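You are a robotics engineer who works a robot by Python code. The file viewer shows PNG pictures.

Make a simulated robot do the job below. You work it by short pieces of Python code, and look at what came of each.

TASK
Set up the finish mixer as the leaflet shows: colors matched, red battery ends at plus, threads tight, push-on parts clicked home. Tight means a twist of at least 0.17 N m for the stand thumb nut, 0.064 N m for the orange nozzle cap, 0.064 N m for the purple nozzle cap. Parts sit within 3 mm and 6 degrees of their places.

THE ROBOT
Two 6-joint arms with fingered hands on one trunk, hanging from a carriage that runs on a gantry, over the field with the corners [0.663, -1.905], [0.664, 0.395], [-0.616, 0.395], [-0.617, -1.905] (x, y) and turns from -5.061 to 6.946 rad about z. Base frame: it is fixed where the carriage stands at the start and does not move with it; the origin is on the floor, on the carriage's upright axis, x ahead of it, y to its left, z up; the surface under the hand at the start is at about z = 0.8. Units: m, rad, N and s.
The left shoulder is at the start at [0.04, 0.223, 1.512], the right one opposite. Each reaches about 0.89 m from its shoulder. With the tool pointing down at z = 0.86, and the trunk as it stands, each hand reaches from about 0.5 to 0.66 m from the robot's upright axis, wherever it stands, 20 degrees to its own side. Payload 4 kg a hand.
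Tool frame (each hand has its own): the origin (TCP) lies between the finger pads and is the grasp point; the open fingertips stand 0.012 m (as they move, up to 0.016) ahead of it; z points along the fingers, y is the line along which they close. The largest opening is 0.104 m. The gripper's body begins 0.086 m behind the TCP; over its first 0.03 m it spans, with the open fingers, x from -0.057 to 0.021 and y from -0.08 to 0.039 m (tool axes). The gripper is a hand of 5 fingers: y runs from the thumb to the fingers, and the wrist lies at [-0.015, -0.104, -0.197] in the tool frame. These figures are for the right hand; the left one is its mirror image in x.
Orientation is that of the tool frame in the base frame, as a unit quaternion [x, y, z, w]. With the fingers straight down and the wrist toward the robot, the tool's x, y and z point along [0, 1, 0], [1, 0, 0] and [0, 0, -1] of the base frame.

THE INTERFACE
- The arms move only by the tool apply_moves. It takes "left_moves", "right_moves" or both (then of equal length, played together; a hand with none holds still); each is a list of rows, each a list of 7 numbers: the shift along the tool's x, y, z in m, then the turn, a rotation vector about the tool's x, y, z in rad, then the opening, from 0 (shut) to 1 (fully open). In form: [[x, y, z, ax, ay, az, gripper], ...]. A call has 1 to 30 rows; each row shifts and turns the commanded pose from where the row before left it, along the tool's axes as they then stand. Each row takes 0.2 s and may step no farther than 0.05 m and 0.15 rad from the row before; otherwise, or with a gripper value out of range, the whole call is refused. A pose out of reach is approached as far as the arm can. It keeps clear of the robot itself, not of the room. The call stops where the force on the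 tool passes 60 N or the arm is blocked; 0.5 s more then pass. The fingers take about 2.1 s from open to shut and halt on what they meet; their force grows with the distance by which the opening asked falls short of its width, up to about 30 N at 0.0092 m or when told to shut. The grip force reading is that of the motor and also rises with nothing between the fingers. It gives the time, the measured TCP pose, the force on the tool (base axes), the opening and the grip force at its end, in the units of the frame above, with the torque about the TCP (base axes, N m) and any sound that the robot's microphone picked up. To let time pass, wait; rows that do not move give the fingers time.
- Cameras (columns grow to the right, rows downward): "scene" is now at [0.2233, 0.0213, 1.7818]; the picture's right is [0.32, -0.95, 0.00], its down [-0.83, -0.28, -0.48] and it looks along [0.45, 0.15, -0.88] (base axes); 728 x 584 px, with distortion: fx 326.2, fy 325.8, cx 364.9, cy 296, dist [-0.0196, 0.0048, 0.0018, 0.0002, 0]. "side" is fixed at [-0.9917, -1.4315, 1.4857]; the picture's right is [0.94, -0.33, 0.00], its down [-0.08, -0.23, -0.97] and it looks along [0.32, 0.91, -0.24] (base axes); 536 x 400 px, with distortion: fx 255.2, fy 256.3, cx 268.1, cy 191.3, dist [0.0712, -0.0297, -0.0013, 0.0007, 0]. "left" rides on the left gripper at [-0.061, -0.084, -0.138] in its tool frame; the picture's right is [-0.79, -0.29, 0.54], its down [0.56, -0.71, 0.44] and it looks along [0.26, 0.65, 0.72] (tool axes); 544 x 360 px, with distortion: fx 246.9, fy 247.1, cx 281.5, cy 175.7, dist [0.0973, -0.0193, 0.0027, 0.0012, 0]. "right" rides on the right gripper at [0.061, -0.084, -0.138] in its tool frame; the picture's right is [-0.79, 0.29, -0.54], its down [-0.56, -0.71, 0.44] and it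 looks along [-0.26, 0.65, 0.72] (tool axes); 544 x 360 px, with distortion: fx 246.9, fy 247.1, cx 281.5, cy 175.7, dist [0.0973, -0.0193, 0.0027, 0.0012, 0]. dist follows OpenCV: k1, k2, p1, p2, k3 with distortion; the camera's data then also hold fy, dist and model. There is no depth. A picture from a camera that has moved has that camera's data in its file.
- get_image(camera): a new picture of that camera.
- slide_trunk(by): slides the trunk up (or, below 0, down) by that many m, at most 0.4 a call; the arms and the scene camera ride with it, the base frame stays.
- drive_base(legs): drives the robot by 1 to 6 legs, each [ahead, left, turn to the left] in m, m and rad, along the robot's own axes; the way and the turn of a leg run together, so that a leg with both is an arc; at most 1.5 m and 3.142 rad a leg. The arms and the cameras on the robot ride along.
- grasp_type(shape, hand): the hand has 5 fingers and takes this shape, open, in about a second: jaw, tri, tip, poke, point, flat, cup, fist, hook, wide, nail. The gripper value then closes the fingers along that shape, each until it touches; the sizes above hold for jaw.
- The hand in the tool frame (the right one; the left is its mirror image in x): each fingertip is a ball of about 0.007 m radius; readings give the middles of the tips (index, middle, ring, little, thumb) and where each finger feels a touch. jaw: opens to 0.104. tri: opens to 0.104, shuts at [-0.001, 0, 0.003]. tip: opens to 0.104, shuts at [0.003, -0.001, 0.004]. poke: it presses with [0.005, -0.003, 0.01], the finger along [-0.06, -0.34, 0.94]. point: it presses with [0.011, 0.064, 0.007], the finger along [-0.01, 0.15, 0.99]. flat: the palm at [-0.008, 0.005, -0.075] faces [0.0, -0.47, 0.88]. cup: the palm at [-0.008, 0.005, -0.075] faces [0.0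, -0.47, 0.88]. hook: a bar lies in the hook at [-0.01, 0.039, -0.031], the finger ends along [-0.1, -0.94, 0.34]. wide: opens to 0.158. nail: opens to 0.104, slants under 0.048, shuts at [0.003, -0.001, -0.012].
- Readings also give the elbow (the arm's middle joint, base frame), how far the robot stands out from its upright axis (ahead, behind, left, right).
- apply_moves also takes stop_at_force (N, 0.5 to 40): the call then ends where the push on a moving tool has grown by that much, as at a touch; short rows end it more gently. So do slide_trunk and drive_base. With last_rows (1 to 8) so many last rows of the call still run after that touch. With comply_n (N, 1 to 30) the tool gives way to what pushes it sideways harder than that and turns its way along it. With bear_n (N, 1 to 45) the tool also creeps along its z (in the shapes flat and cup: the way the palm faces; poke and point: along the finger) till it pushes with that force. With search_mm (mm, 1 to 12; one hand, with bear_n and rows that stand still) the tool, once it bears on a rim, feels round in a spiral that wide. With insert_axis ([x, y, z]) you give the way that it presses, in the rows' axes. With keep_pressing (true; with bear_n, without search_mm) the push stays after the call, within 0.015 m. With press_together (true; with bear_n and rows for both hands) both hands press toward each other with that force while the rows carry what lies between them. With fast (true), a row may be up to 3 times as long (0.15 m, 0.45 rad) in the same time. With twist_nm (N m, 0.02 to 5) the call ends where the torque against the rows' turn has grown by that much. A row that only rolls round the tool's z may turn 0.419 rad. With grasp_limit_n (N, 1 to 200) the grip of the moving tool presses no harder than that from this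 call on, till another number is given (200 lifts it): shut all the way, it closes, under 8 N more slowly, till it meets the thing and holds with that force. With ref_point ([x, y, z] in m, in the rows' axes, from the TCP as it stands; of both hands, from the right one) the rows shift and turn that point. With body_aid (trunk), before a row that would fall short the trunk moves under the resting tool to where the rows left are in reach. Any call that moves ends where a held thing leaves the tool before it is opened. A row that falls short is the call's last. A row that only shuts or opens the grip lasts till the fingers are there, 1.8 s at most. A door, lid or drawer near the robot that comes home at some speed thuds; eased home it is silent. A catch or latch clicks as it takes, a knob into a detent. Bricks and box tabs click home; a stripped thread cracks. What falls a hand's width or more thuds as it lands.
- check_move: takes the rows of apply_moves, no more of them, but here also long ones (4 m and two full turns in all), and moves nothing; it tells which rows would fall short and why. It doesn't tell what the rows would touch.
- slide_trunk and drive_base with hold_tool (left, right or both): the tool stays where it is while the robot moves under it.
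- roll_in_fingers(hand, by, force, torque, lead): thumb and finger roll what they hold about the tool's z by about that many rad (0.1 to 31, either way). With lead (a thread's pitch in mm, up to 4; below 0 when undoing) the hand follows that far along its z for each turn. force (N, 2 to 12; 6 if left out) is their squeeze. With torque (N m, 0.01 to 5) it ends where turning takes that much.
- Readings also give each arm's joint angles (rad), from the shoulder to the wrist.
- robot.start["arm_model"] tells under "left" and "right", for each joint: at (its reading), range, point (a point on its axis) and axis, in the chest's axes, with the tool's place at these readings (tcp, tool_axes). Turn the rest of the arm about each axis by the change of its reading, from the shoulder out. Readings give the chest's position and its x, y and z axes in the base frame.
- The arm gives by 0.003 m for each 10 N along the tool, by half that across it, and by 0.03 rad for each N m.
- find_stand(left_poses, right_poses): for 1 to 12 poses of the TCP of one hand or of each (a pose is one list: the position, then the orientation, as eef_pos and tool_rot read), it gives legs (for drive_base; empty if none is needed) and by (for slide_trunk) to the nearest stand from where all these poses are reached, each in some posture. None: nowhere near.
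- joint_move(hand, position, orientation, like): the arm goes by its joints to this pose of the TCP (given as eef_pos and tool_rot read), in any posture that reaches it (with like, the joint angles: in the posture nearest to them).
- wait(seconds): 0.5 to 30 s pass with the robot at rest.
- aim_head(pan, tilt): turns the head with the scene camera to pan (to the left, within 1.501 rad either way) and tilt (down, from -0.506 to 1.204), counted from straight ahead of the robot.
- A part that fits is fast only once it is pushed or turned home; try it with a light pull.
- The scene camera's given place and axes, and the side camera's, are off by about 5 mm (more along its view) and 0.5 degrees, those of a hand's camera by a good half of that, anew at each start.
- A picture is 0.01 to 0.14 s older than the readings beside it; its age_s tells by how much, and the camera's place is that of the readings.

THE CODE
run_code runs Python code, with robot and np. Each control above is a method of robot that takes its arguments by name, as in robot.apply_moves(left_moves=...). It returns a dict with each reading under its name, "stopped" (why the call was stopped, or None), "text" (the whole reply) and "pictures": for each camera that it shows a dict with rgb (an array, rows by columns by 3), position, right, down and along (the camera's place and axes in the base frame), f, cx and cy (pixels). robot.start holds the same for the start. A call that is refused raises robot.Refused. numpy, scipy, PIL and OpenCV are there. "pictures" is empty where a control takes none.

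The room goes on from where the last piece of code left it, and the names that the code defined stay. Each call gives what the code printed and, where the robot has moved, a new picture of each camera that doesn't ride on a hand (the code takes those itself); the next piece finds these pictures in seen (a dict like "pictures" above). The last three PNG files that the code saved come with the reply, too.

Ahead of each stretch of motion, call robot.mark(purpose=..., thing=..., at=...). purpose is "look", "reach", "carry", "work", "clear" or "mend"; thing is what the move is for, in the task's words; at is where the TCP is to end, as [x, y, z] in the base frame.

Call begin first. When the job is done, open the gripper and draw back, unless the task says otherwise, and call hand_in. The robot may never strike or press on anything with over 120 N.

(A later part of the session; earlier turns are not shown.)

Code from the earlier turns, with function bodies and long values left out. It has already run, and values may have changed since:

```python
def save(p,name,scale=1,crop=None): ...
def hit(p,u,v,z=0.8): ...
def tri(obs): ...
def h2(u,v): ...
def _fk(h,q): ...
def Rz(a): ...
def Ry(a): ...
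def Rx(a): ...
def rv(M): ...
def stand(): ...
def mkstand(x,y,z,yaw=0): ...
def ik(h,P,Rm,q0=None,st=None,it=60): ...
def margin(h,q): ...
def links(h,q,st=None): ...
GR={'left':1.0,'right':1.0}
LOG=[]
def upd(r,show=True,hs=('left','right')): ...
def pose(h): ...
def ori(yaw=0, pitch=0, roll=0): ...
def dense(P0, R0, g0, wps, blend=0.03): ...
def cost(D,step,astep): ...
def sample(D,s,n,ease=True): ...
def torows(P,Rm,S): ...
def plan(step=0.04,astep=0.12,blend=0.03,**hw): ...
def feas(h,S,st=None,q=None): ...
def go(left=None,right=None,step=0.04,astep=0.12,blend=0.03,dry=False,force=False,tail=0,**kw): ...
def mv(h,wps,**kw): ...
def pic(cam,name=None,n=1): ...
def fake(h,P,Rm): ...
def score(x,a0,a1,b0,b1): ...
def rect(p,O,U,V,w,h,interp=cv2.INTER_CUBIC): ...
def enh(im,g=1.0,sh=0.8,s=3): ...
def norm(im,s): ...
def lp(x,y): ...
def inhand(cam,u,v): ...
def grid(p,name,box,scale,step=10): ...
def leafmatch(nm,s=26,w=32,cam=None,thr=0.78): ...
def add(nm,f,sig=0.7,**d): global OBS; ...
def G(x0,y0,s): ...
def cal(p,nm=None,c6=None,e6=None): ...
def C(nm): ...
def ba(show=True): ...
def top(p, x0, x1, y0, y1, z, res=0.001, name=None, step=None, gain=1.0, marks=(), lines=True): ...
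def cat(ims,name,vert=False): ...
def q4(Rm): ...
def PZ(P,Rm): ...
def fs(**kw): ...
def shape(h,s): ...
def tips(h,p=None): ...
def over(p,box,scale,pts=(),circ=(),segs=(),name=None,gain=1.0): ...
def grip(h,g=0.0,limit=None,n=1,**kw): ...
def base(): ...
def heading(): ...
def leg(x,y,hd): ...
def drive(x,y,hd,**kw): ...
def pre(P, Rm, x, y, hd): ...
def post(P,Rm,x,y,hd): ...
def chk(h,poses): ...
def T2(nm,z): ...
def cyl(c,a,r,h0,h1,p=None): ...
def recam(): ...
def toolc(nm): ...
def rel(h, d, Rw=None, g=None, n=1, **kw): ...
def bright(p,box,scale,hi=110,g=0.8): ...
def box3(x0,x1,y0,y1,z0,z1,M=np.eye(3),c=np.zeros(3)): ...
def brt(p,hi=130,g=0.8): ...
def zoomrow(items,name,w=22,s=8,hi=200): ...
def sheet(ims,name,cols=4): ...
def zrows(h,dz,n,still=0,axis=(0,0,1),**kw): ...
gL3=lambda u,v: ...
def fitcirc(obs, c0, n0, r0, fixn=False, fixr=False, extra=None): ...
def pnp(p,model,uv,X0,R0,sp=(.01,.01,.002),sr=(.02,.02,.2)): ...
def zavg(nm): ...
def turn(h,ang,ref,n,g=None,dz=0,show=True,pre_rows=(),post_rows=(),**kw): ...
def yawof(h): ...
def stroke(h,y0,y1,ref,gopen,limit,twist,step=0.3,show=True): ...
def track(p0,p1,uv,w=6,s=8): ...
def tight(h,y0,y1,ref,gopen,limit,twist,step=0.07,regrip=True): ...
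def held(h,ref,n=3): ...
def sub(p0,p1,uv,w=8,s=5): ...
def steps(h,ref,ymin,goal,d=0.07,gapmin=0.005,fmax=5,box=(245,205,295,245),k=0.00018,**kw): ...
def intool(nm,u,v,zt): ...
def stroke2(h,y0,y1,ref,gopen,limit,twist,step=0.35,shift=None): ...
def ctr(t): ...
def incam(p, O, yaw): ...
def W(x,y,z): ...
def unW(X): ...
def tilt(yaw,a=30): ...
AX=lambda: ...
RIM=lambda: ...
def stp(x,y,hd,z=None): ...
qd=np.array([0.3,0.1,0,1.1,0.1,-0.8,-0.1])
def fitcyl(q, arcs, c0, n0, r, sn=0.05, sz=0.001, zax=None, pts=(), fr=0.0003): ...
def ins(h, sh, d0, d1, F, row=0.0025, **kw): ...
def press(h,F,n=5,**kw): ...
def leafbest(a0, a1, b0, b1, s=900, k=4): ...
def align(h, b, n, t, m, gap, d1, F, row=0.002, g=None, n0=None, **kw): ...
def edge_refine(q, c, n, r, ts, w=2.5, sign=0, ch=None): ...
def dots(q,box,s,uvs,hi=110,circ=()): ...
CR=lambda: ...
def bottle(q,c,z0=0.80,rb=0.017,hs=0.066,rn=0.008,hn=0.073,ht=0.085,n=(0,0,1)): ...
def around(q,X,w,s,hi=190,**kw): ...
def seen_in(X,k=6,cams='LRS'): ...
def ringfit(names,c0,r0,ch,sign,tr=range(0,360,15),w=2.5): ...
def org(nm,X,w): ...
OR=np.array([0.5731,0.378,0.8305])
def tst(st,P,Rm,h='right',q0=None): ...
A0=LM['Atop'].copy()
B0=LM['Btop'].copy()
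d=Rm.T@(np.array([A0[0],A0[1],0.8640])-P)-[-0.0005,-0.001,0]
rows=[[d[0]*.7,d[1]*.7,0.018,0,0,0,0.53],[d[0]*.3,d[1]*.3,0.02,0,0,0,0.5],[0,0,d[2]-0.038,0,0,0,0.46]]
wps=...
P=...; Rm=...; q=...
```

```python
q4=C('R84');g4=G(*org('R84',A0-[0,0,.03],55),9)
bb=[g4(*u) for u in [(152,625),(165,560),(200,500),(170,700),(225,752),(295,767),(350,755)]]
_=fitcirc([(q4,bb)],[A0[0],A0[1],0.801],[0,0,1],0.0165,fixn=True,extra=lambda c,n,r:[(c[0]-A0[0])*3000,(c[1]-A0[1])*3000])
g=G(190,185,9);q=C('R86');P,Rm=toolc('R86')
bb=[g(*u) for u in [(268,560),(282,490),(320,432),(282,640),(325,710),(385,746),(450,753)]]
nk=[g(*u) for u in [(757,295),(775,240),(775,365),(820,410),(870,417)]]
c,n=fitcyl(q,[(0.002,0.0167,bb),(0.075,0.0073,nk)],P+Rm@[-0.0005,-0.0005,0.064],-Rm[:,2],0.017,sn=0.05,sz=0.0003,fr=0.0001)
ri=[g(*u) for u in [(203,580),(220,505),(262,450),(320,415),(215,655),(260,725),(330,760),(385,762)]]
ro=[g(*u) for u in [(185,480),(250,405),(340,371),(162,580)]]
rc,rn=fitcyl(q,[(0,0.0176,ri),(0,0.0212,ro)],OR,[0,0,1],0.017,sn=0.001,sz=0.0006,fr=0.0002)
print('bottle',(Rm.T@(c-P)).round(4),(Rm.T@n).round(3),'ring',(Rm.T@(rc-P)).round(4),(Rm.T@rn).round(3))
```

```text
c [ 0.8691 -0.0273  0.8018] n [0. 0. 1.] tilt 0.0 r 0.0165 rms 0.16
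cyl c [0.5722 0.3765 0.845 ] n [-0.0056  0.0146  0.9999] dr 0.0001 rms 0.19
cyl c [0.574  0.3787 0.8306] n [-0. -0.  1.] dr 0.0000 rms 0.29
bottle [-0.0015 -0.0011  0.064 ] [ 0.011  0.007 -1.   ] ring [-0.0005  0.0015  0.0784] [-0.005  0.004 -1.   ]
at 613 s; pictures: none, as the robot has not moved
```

```python
align('right',[-0.0015,-0.0011,0.064],[0.008,0.005,-1],[-0.0005,0.0013,0.0784],[-0.003,0.003,-1],0.004,0.025,3.5,row=0.003)
p=pic('right','R87',8);bright(p,(190,185,310,305),8,170).save('a.png')
```

```text
t 615.6 stopped: stopped in row 12 (right hand): the force on the tool changed by as much as was asked; the commanded pose now lies on the row's line, as far along as the tool got | right joints allow a turn about the tool's z of: [0.175, -2.094] | stopped in row 12 (right hand): the force on the tool changed by as much as was asked; the commanded pose now lies on the row's line, as far along as the tool got
  right P [0.5744 0.3793 0.8773] rot [ 0.9  0.1 33. ] F [-0.4, 0.7, -0.2] T [0.01, 0.03, 0.04] gap 0.0246 grip 13.9
    right_touch: [[0.0055, 0.0137, 0.0039], [-0.0078, 0.0129, 0.0032], -, -, [-0.0018, -0.0173, 0.0029]]
   part point past target: 0.0171, aside [ 0.0008 -0.0003 -0.    ] F tool [0.8 0.  0.2]
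at 616 s; pictures: scene, side, a.png
```

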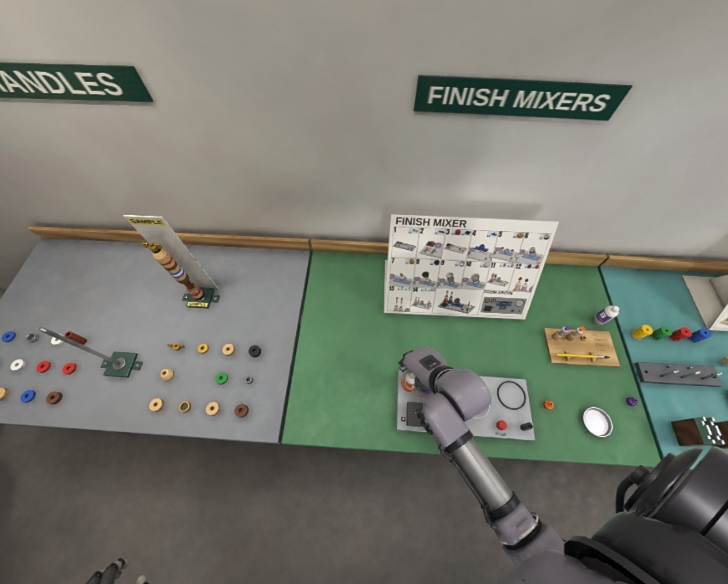

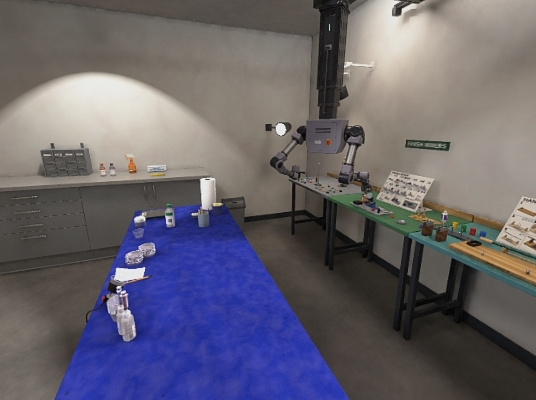

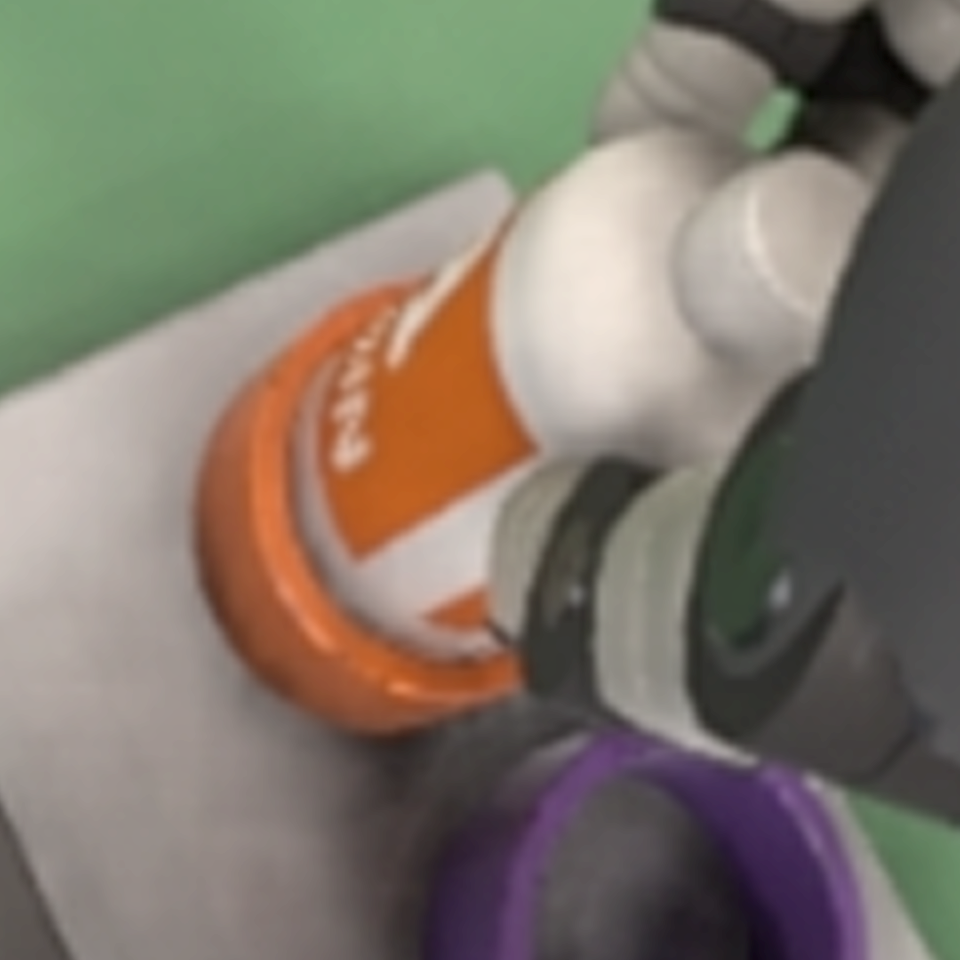

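```python
robot.mark(purpose='clear',thing='bottle A',at=[float(OR[0]),float(OR[1]),0.925])
upd(robot.apply_moves(right_moves=[[0,0,0,0,0,0,0.46],[0,0,-0.02,0,0,0,0.48],[0,0,-0.028,0,0,0,0.5]]),hs=('right',));GR['right']=0.5
p=pic('right','R88',8)
robot.mark(purpose='reach',thing='bottle B',at=[float(B0[0]),float(B0[1]),0.8645])
P,Rm=pose('right')
wps=[(P+[0.02,-0.01,0.015],ori(30),0.52),([0.69,0.2,0.94],ori(-12),0.54),([0.79,0.0,0.92],ori(-42),0.54),([B0[0],B0[1],0.915],ori(-48),0.54)]
if mv('right',wps,step=0.045,blend=0.03,dry=True):
    mv('right',wps,step=0.045,blend=0.03)
    p=pic('right','R89',8);s=pic('scene','S27',8)
    q=C('R89');around(q,B0-[0,0,.03],55,9,**bottle(q,B0,rb=0.017,hn=0.075,ht=0.0855,rn=0.0073)).save('a.png');save(p,'b.png',2);print(toolc('R89')[0])
```

```text
t 617.9 stopped: None | right joints allow a turn about the tool's z of: [0.175, -2.094]
  right P [0.5744 0.3803 0.9246] rot [ 0.9  0.1 33. ] F [-0.2, -0.4, 0.1] T [-0.03, 0.02, 0.01] gap 0.0508 grip 0.1
right 17 rows {'err': 0.0001, 'marg': 0.28, 'sing': np.float64(0.53), 'dq': np.float64(0.21), 'q': array([-0.73,  1.16,  0.  ,  1.09,  0.58, -0.53,  1.7 ])}
t 622.3 stopped: None | right joints allow a turn about the tool's z of: [0.873, -0.349]
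  right P [ 0.8011 -0.1905  0.916 ] rot [  0.   -0.3 -48.1] F [-0.3, -0.3, 0.6] T [0.01, -0.01, -0.02] gap 0.0548 grip 0.0
[ 0.7999 -0.1901  0.9166]
at 622 s; pictures: scene, side, a.png, b.png
```

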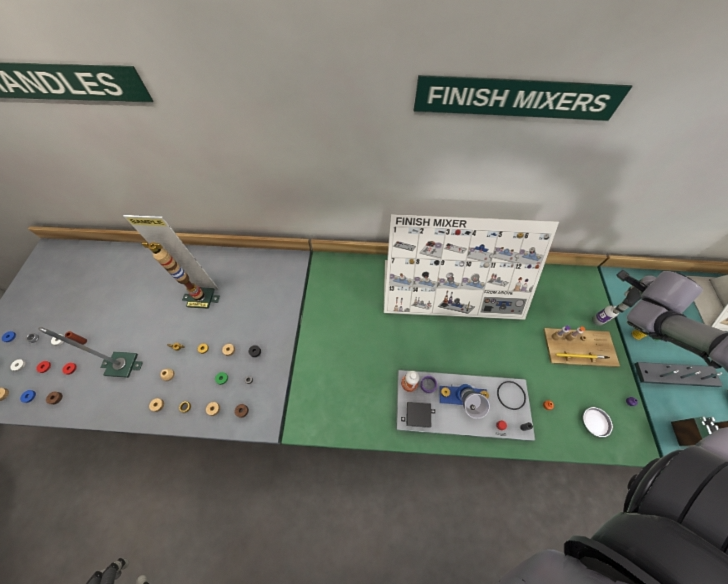

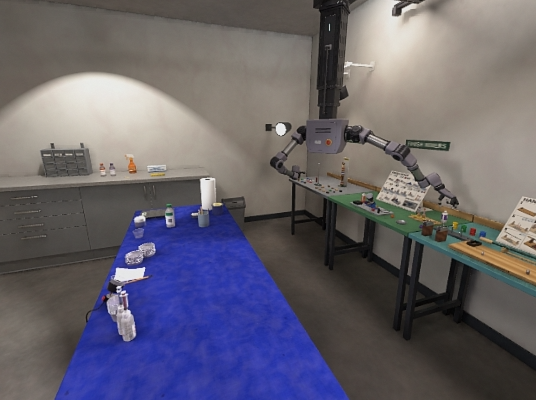

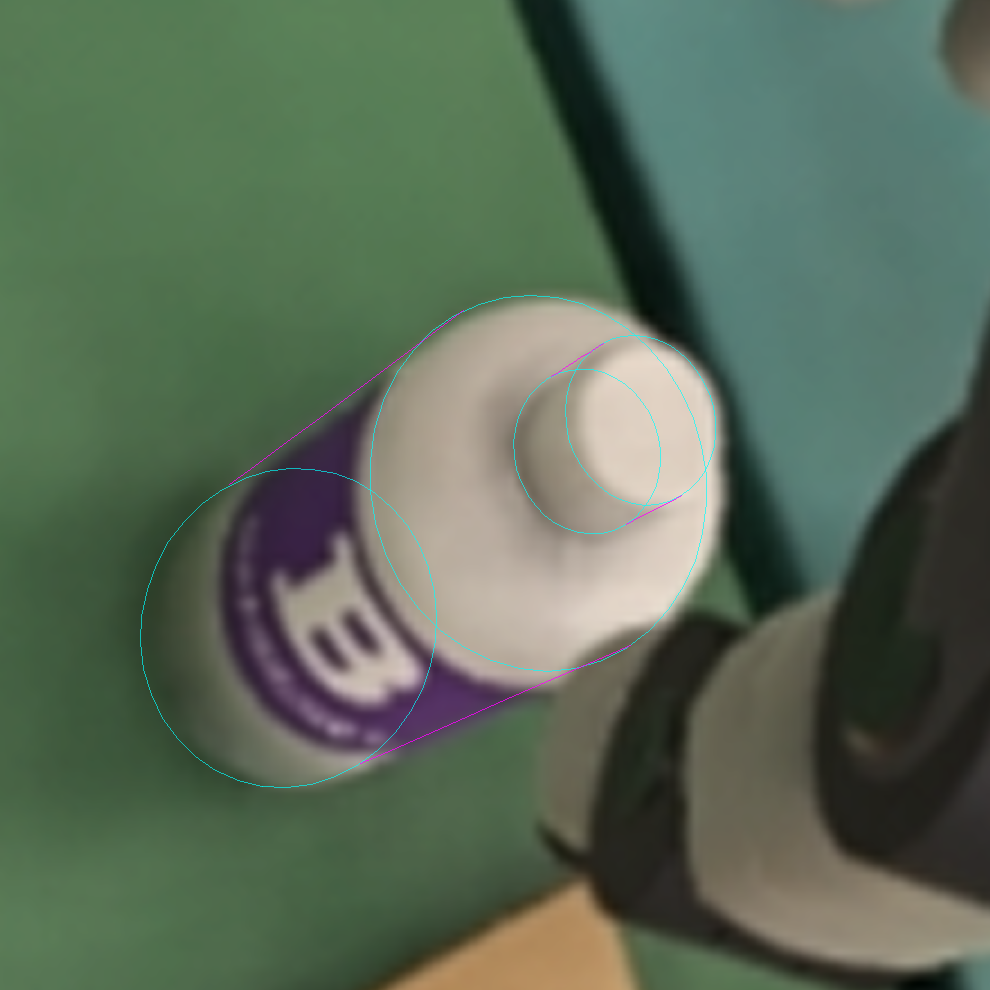

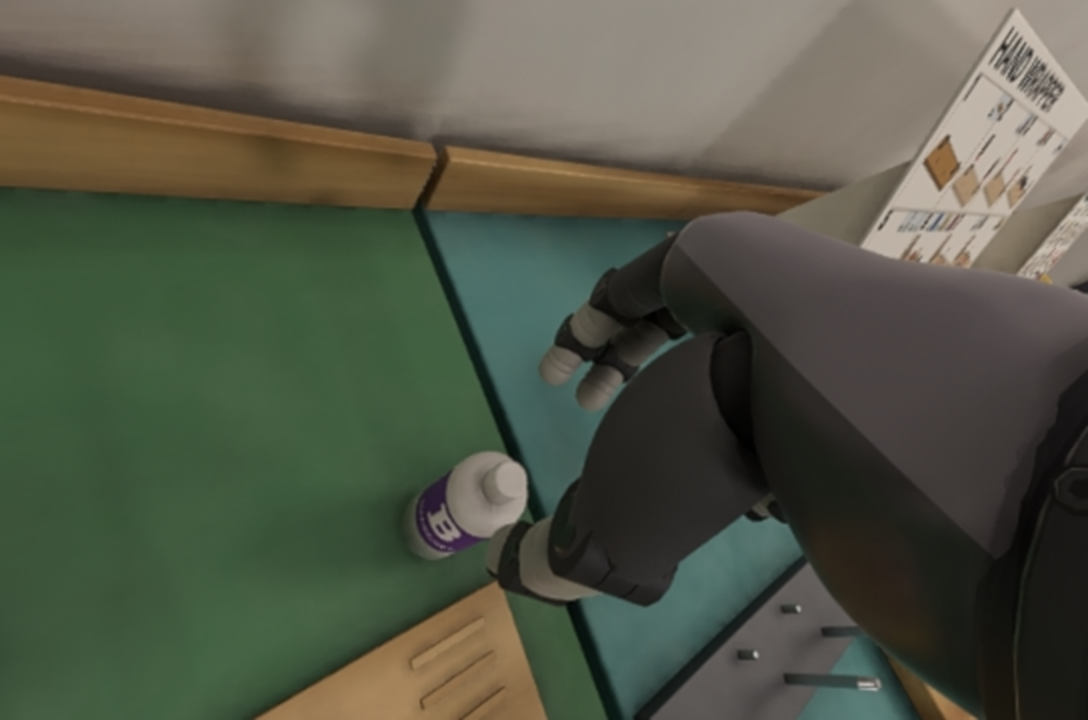

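```python
P,Rm=toolc('R89');d=Rm.T@(np.array([B0[0],B0[1],0.8642])-P)-[-0.0005,-0.001,0]+[-0.0012,-0.0001,0];print(d)
rows=[[d[0]*.7,d[1]*.7,0.018,0,0,0,0.53],[d[0]*.3,d[1]*.3,0.02,0,0,0,0.5],[0,0,d[2]-0.038,0,0,0,0.46]]
upd(robot.apply_moves(right_moves=[[float(x) for x in r] for r in rows]),hs=('right',));GR['right']=0.46
r=grip('right',0,limit=14,n=3)
p=pic('right','R90',8);print(toolc('R90')[0])
def nt(h): return sum(t is not None and t!='-' for t in (LOG[-1].get(h+'_touch') or []))
PR=np.array([0.5731,0.3287,0.8305])
if nt('right')>=3 and r['right_finger_gap']>0.02:
    robot.mark(purpose='carry',thing='bottle B',at=[float(PR[0]),float(PR[1]),0.8785])
    P,Rm=pose('right')
    wps=[(P+[0,0,0.022],Rm,0),([0.803,-0.11,0.895],ori(-46),0),([0.792,-0.015,0.903],ori(-38),0),([0.735,0.05,0.912],ori(-30),0),([0.675,0.21,0.92],ori(-5),0),([0.615,0.315,0.92],ori(16),0),(PR+[0,0,0.076]+ori(20)@[0.001,0.001,0],ori(20),0)]
    if mv('right',wps,step=0.04,blend=0.025,dry=True):
        mv('right',wps,step=0.04,blend=0.025)
        p=pic('right','R91',10);s=pic('scene','S28',8);q=C('R91');P,Rm=toolc('R91');c=P+Rm@[-0.001,-0.001,0.064]
        kw=bottle(q,c,c[2],rb=0.017,hn=0.075,ht=0.0855,rn=0.0073,n=-Rm[:,2]);kw['circ']+=[(PR,0.0176,[0,0,1]),(PR,0.0212,[0,0,1])]
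        over(brt(q,170),(190,185,310,305),9,name='a.png',**kw);bright(q,(190,185,310,305),9,170).save('b.png');print(P)
```

```text
[-0.0019 -0.0004  0.0524]
t 623.4 stopped: None | right joints allow a turn about the tool's z of: [0.698, -0.349]
  right P [ 0.7982 -0.1911  0.8644] rot [  0.2   0.  -47.9] F [0.0, 0.2, 0.4] T [0.01, -0.01, -0.03] gap 0.0467 grip 0.1
t 625.5 stopped: None | right joints allow a turn about the tool's z of: [0.698, -0.349]
  right P [ 0.7983 -0.1913  0.8646] rot [  0.1  -0.1 -48.1] F [-0.9, -0.4, 0.7] T [-0.02, -0.02, 0.01] gap 0.0235 grip 9.5
    right_mean force: [-0.08, -0.09, 0.14]
    right_touch: [[0.0058, 0.0139, 0.0036], [-0.0062, 0.0143, 0.0041], -, -, [-0.0011, -0.0171, 0.0028]]
   tips [[0.0074, 0.0178, 0.0044], [-0.0096, 0.017, 0.0046]] [-0.001, -0.022, 0.0032]
[ 0.7979 -0.1912  0.865 ]
right 17 rows {'err': 0.0002, 'marg': 0.3, 'sing': np.float64(0.55), 'dq': np.float64(0.22), 'q': array([-0.57, -0.02,  0.  ,  2.16, -0.23, -0.97,  0.36])}
t 629.4 stopped: None | right joints allow a turn about the tool's z of: [0.349, -2.443]
  right P [0.5722 0.3303 0.9052] rot [-0.3  0.  20.1] F [0.4, -0.2, -0.1] T [0.03, -0.01, -0.01] gap 0.0231 grip 14.1
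    right_touch: [[0.0057, 0.0141, 0.0043], [-0.0079, 0.0142, 0.0033], -, -, [0.0002, -0.0171, 0.002]]
[0.5721 0.3309 0.9057]
at 629 s; pictures: scene, side, a.png, b.png
```

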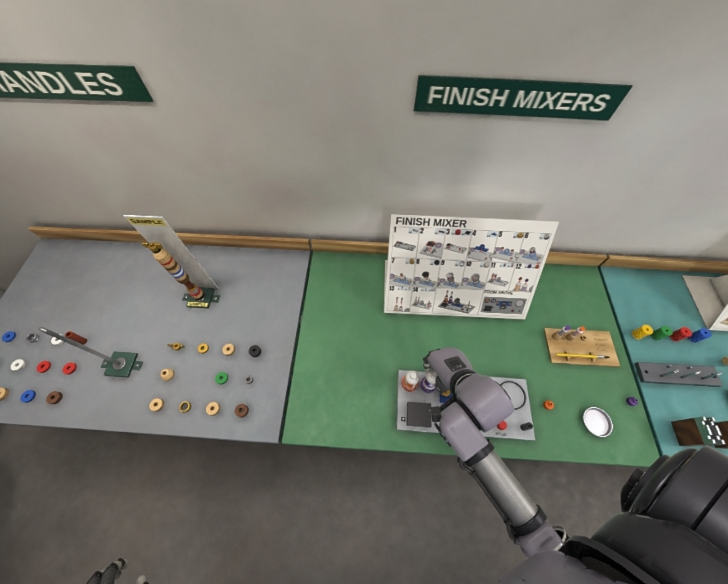

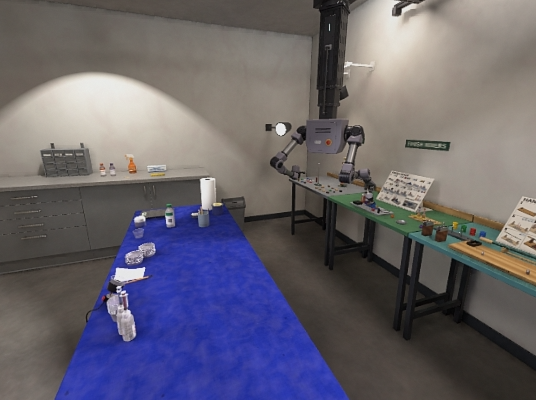

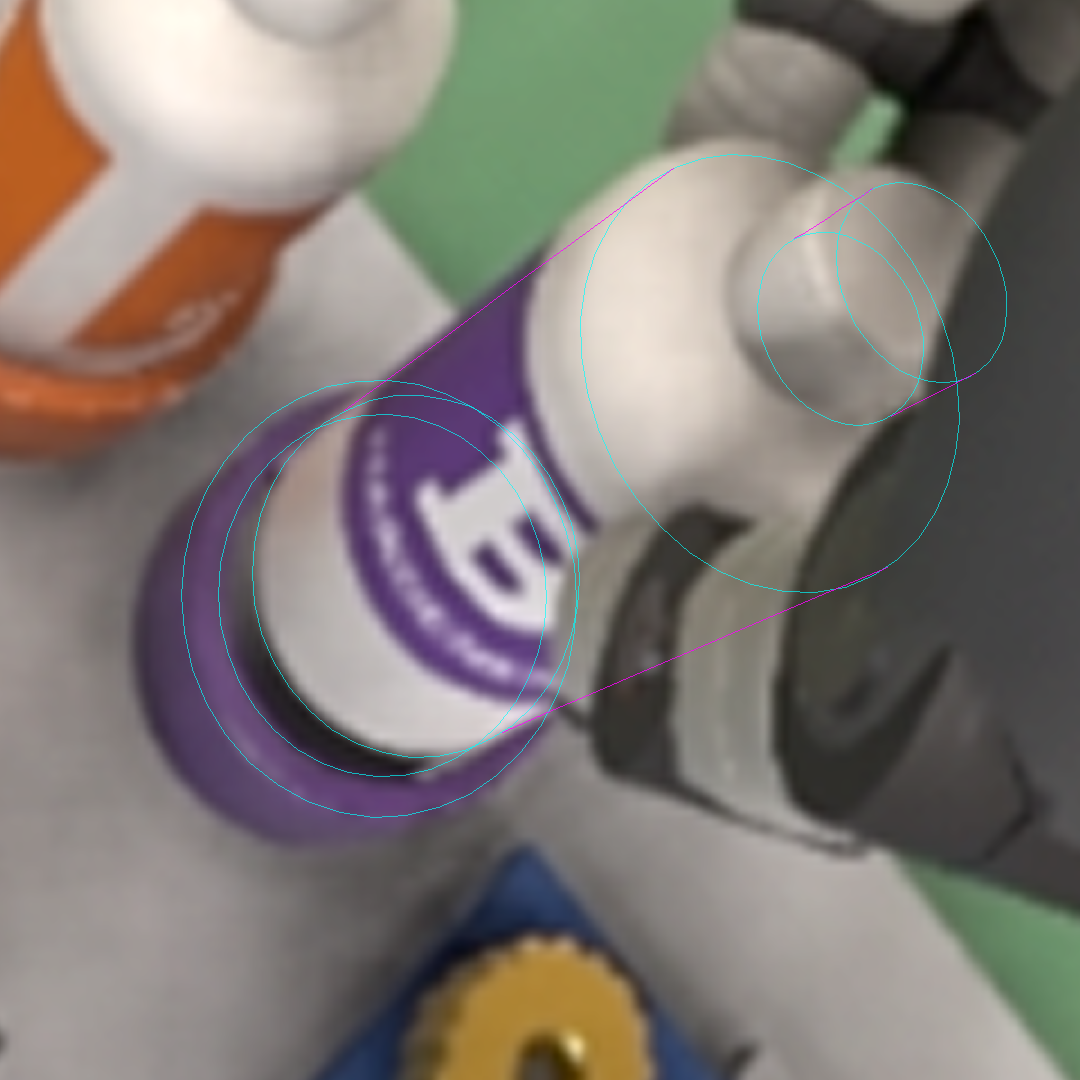

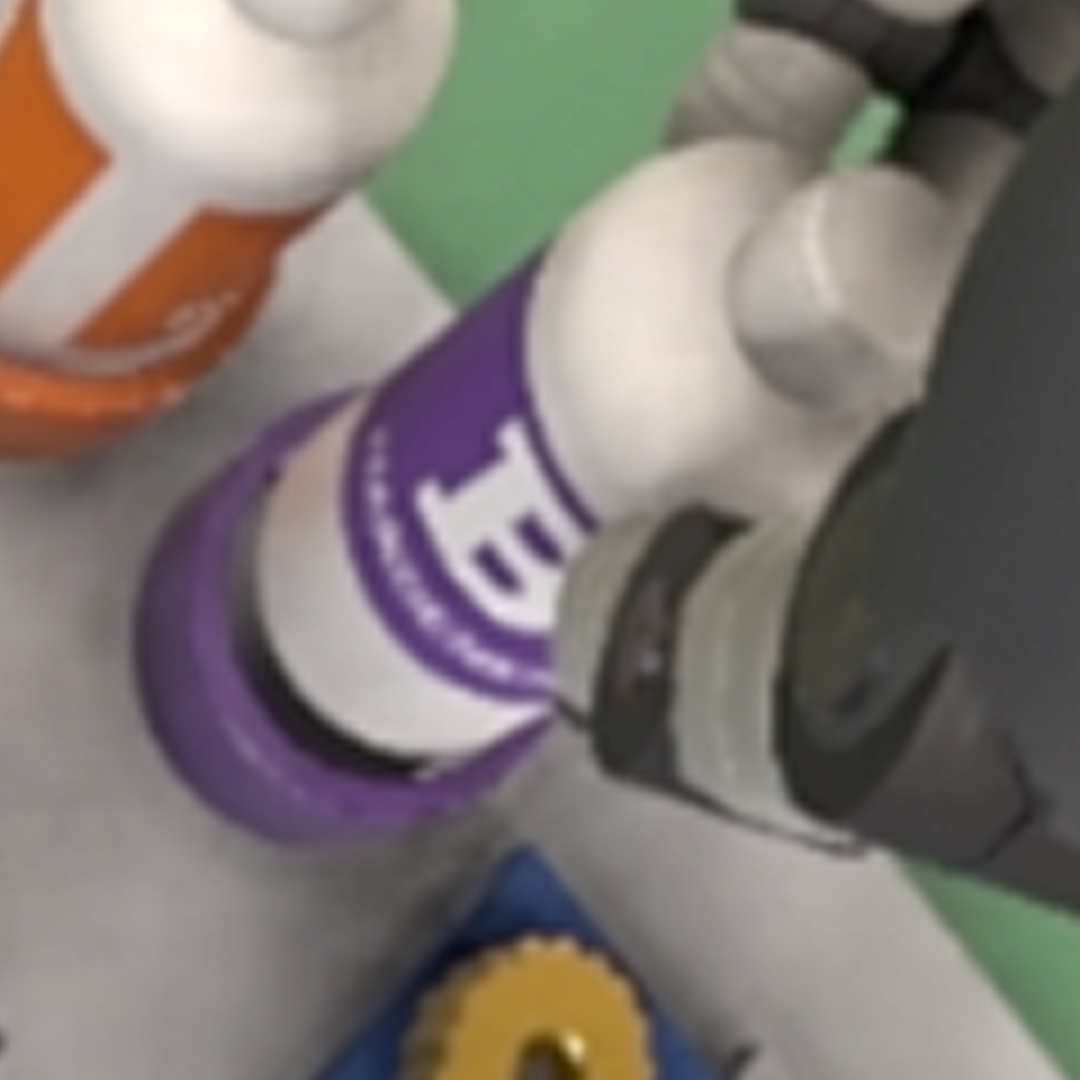

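```python
g=G(190,185,9);q=C('R91');P,Rm=toolc('R91')
bb=[g(*u) for u in [(256,570),(268,500),(305,435),(272,645),(315,712),(380,750),(440,757)]]
nk=[g(*u) for u in [(729,290),(748,232),(748,360),(795,402),(845,413)]]
c,n=fitcyl(q,[(0.002,0.0167,bb),(0.075,0.0073,nk)],P+Rm@[-0.0005,-0.0005,0.0645],-Rm[:,2],0.017,sn=0.05,sz=0.0003,fr=0.0001)
ri=[g(*u) for u in [(224,600),(235,520),(275,462),(240,672),(290,738),(355,772),(410,777)]]
ro=[g(*u) for u in [(235,458),(295,408),(355,387)]]
rc,rn=fitcyl(q,[(0,0.0176,ri),(0,0.0212,ro)],PR,[0,0,1],0.017,sn=0.001,sz=0.0006,fr=0.0002)
b,nn,t,m=Rm.T@(c-P),Rm.T@n,Rm.T@(rc-P),Rm.T@rn
print('bottle',b.round(4),nn.round(3),'ring',t.round(4),m.round(3))
if np.linalg.norm((t-b)[:2])<0.004:
    align('right',b,nn,t,m,0.004,0.025,3.5,row=0.003)
    p=pic('right','R92',8);bright(p,(190,185,310,305),8,170).save('a.png')
```

```text
cyl c [0.571  0.3292 0.8413] n [-0.0025  0.0348  0.9994] dr 0.0001 rms 0.26
cyl c [0.5733 0.3283 0.8304] n [0. 0. 1.] dr -0.0001 rms 0.21
bottle [-0.0008 -0.0015  0.0644] [ 0.027  0.007 -1.   ] ring [-0.0024  0.0004  0.0753] [-0.006 -0.002 -1.   ]
t 632.0 stopped: stopped in row 11 (right hand): the force on the tool changed by as much as was asked; the commanded pose now lies on the row's line, as far along as the tool got | right joints allow a turn about the tool's z of: [0.524, -2.443] | stopped in row 11 (right hand): the force on the tool changed by as much as was asked; the commanded pose now lies on the row's line, as far along as the tool got
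  right P [0.5748 0.3275 0.8782] rot [ 2.  -0.2 20.2] F [-0.9, 0.6, 0.4] T [0.03, 0.03, 0.0] gap 0.0234 grip 14.5
    right_touch: [[0.0064, 0.0142, 0.0044], [-0.0069, 0.0132, 0.0027], -, -, [-0.0005, -0.0168, 0.0024]]
   part point past target: 0.0161, aside [ 0.0006  0.0002 -0.    ] F tool [ 0.9 -0.6 -0.4]
at 632 s; pictures: scene, side, a.png
```

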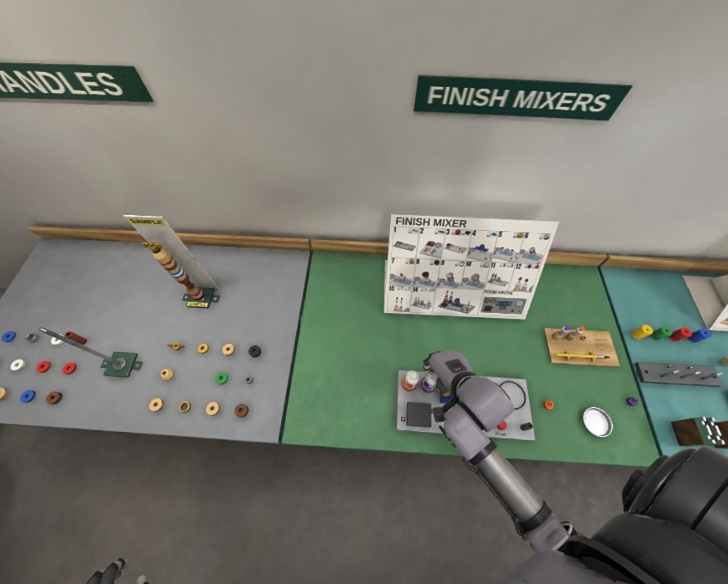

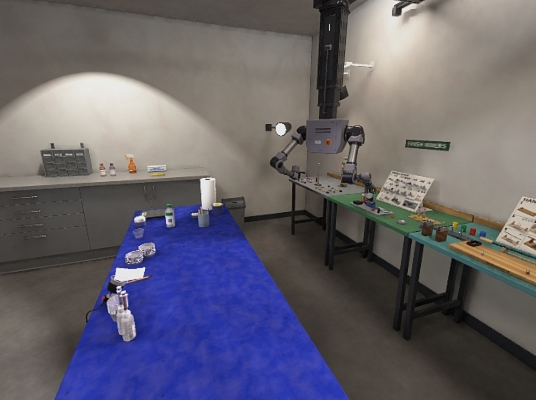

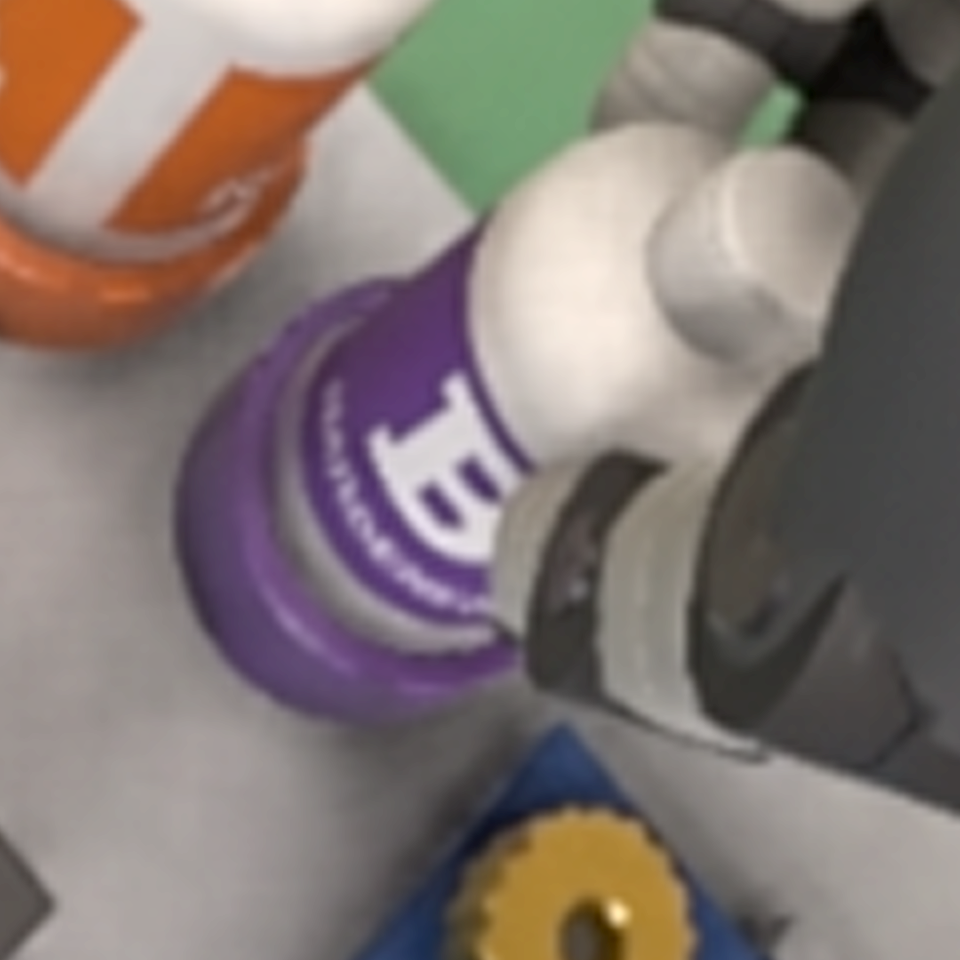

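```python
robot.mark(purpose='clear',thing='bottle B',at=[float(PR[0]),float(PR[1]),0.93])
upd(robot.apply_moves(right_moves=[[0,0,0,0,0,0,0.44],[0,0,-0.022,0,0,0,0.45],[0,0,-0.033,0,0,0,0.45]]),hs=('right',));GR['right']=0.45
p=pic('right','R93',10);s=pic('scene','S29',10);save(p,'a.png',2)
for x,hd in[(0.04,30),(0.0,30),(0.04,36),(0.0,36),(-0.04,30)]:
    st=stp(x,0.39,hd);o=[]
    for X in(OR,PR):
        rr=[]
        for sgn in(1,-1):
            q,e=ik('right',[X[0],X[1],0.899],ori(25),qd,st,100);y=25
            while abs(y-25)<170:
                q2,e=ik('right',[X[0],X[1],0.899],ori(y+5*sgn),q,st,60)
                if e>0.001 or margin('right',q2)<0.08 or np.abs(q2-q).max()>0.45: break
                q=q2;y+=5*sgn
            rr.append(y)
        o.append(rr)
    print(x,hd,o,'caps',tst(st,[0.541,0.015,0.813],ori(-20)),tst(st,[0.541,0.015,0.87],ori(-20)),tst(st,[0.562,-0.208,0.813],ori(-40)),tst(st,[0.562,-0.208,0.86],ori(-40)),'syr',tst(st,[0.734,-0.086,0.86],ori(-15)),tst(st,[0.734,-0.086,0.91],ori(-15)))
print(seen_in([0.541,0.015,0.81],4),seen_in([0.562,-0.208,0.81],4))
cat([around(C('S29'),[0.541,0.015,0.81],12,20,220),around(C('S29'),[0.562,-0.208,0.81],12,20,220)],'b.png')
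```

```text
t 634.1 stopped: None | right joints allow a turn about the tool's z of: [0.349, -2.443]
  right P [0.5741 0.3267 0.9336] rot [ 2.1 -0.3 20.2] F [0.1, -0.4, -0.5] T [-0.01, 0.05, -0.03] gap 0.0463 grip 0.0
0.04 30 [[140, -95], [140, -95]] caps 0.56 0.38 0.67 0.41 syr 0.77 1.03
0.0 30 [[145, -105], [140, -100]] caps 0.68 0.52 0.72 0.63 syr -1 0.75
0.04 36 [[145, -85], [145, -85]] caps 0.39 0.16 0.51 0.22 syr 0.84 0.74
0.0 36 [[145, -95], [145, -90]] caps 0.51 0.28 0.71 0.41 syr 0.3 0.84
-0.04 30 [[150, -120], [160, -140]] caps 0.82 0.67 0.31 0.82 syr -1 -1
[(np.float64(1.21), 'R38'), (np.float64(2.15), 'S22'), (np.float64(2.2), 'S11'), (np.float64(2.2), 'S12')] [(np.float64(2.33), 'S6'), (np.float64(2.51), 'S1'), (np.float64(2.51), 'S2'), (np.float64(2.52), 'S5')]
at 634 s; pictures: scene, side, a.png, b.png
```

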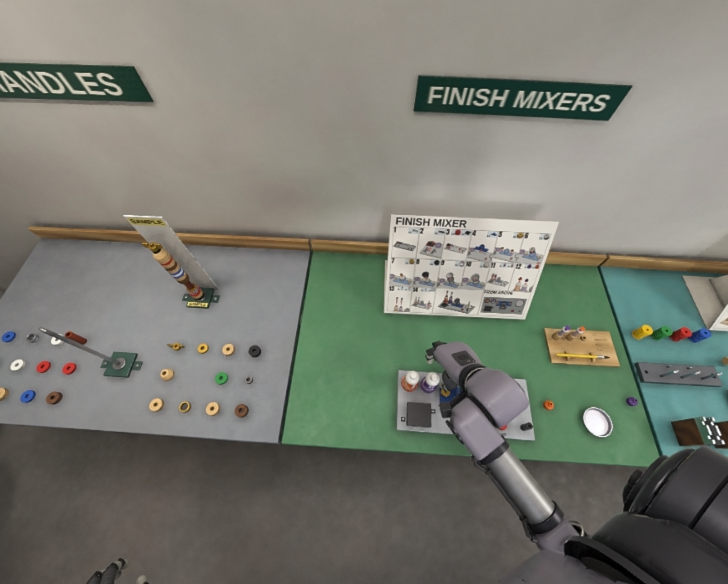

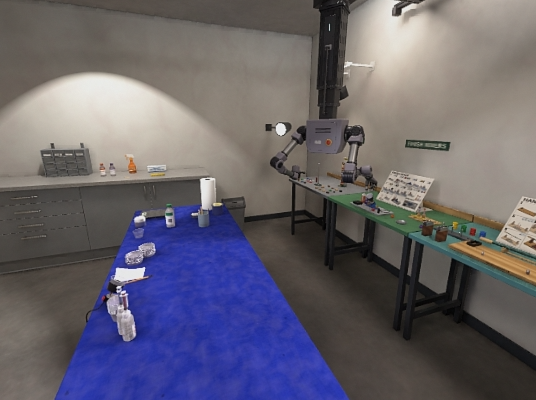

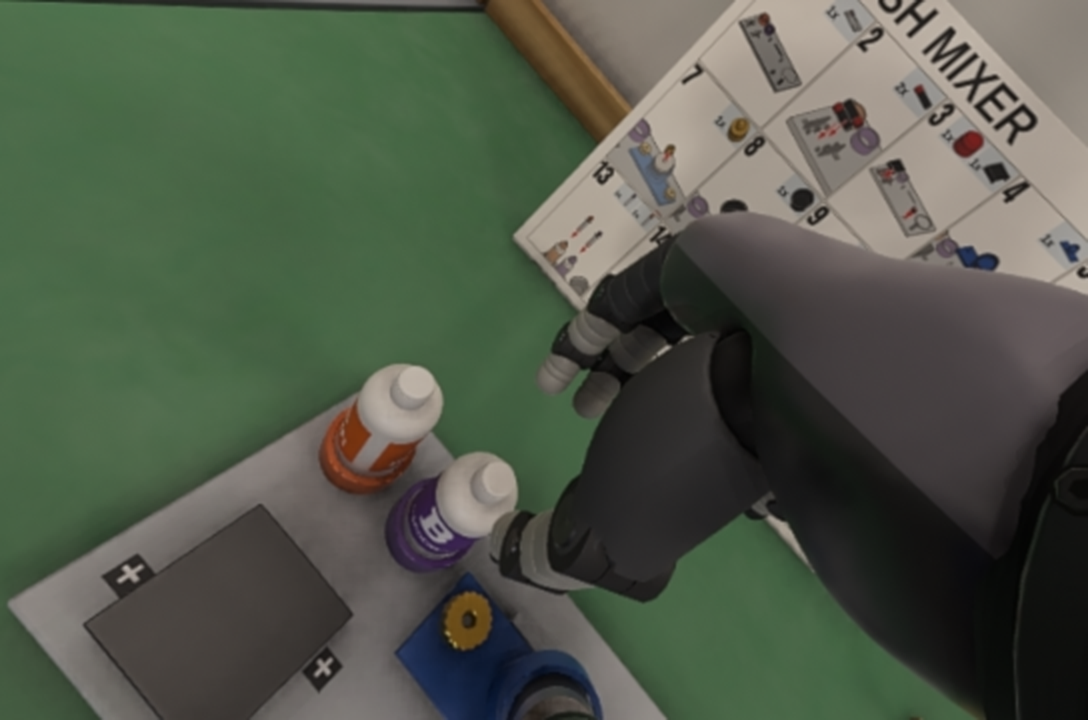

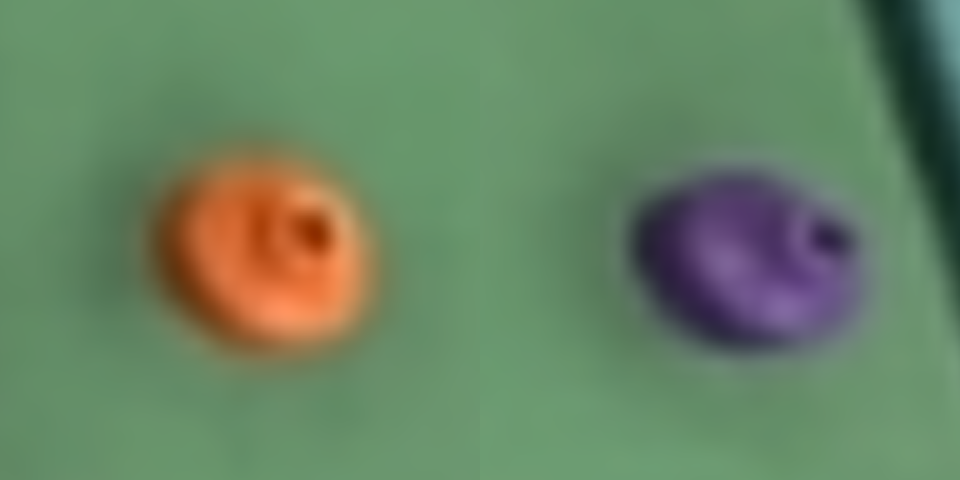

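```python
s=C('S29');go_=G(*org('S29',[0.541,0.015,0.81],12),20);gp=G(*org('S29',[0.562,-0.208,0.81],12),20)
uo=go_(313,232);up=gp(828-480,240)
print(tri([(s,*uo),(C('L5'),*G(500,320,14)(1050-616,403))]))
for z in(0.820,0.823,0.826): print(hit(s,*uo,z),hit(s,*up,z))
S_=(0.03,0.39,34)
for X in(OR,PR):
    for yws in([40,70,100,120],[20,-10,-40,-70]):
        chk('right',[pre([X[0],X[1],0.899],ori(y),*S_) for y in yws])
print(pre([0.541,0.015,0.865],ori(-20),*S_)[0])
```

```text
(array([0.5411, 0.0122, 0.821 ]), [0.0003, 0.0003])
[0.541  0.0115 0.82  ] [ 0.563  -0.2147  0.82  ]
[0.5404 0.0131 0.823 ] [ 0.5623 -0.2122  0.823 ]
[0.5398 0.0148 0.826 ] [ 0.5616 -0.2098  0.826 ]
chk ok
chk ok
chk ok
chk ok
[0.6935 0.0454 0.865 ]
at 634 s; pictures: scene, side
```

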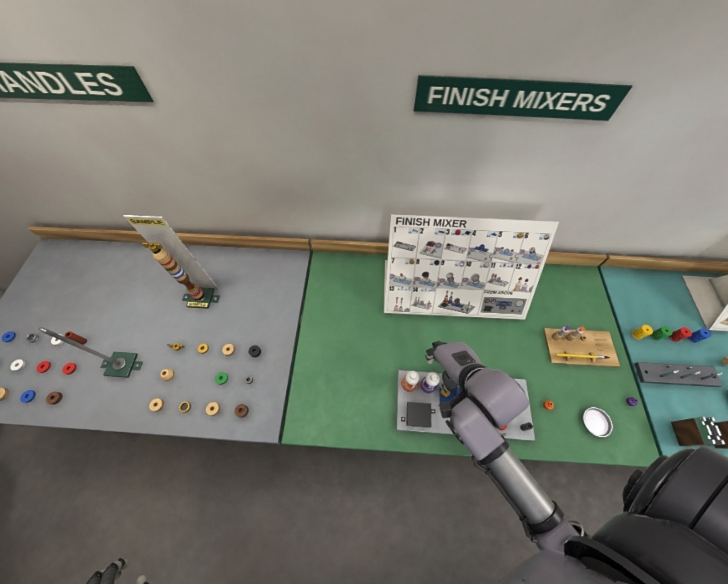

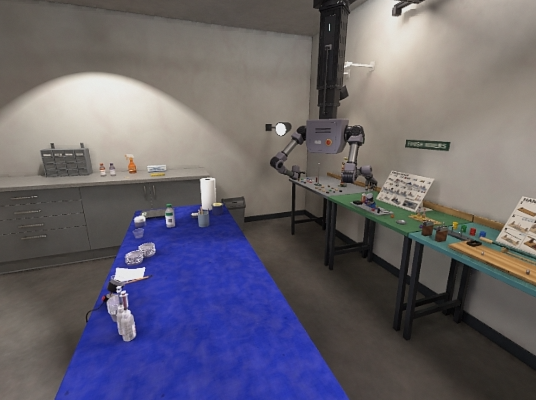

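```python
CO=np.array([0.5411,0.0122,0.80]);CP=np.array([0.5627,-0.2138,0.80])
robot.mark(purpose='reach',thing='orange nozzle cap',at=[0.5411,0.0122,0.8135])
Pp,Rp=pre(CO+[0,0,0.075],ori(-25),*S_)
wps=[([0.64,0.29,0.94],ori(8),0.44),([0.69,0.12,0.90],ori(-17),0.42),(Pp,Rp,0.42)]
if mv('right',wps,step=0.045,blend=0.03,dry=True):
    mv('right',wps,step=0.045,blend=0.03)
    drive(*S_)
    mv('right',[(CO+[0,0,0.05],ori(-25),0.42)],step=0.02)
    p=pic('right','R94',10);q=C('R94')
    c1,s1=cyl(CO,[0,0,1],0.0125,0,0.013,q);c2,s2=cyl(CO,[0,0,1],0.0055,0.016,0.021,q)
    cat([around(q,CO+[0,0,0.01],30,10,200,circ=c1+c2,segs=s1+s2),around(q,CO+[0,0,0.01],30,10,200)],'a.png');print(toolc('R94')[0])
```

```text
right 9 rows {'err': 0.0001, 'marg': 0.26, 'sing': np.float64(0.77), 'dq': np.float64(0.23), 'q': array([-0.89,  0.94,  0.  ,  1.73, -0.14, -0.77,  1.91])}
t 636.5 stopped: None | right joints allow a turn about the tool's z of: [2.094, -0.349]
  right P [0.6932 0.0406 0.8765] rot [ -0.2  -0.1 -21.4] F [0.0, -0.6, -0.9] T [-0.03, -0.04, -0.01] gap 0.0445 grip 0.1
t 638.0 stopped: None | 
  left P [0.0742 0.8833 0.9623] rot [ 12.3 -26.3  54.7] F [0.7, 0.1, -0.5] T [0.0, -0.01, -0.03] gap 0.0268 grip 0.2
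  right P [0.5409 0.0095 0.877 ] rot [ -0.2  -0.2 -25. ] F [-0.8, -1.4, -0.6] T [0.0, 0.01, 0.01] gap 0.0445 grip 0.1
  base [0.0326, 0.3897, 0.597] 0.5935217398750896
t 638.9 stopped: None | right joints allow a turn about the tool's z of: [2.094, -0.524]
  right P [0.5421 0.0124 0.8495] rot [ -0.1  -0.1 -24.9] F [0.1, -0.1, 0.4] T [0.0, 0.04, -0.02] gap 0.0445 grip 0.1
[0.5418 0.0117 0.8506]
at 639 s; pictures: scene, side, a.png
```

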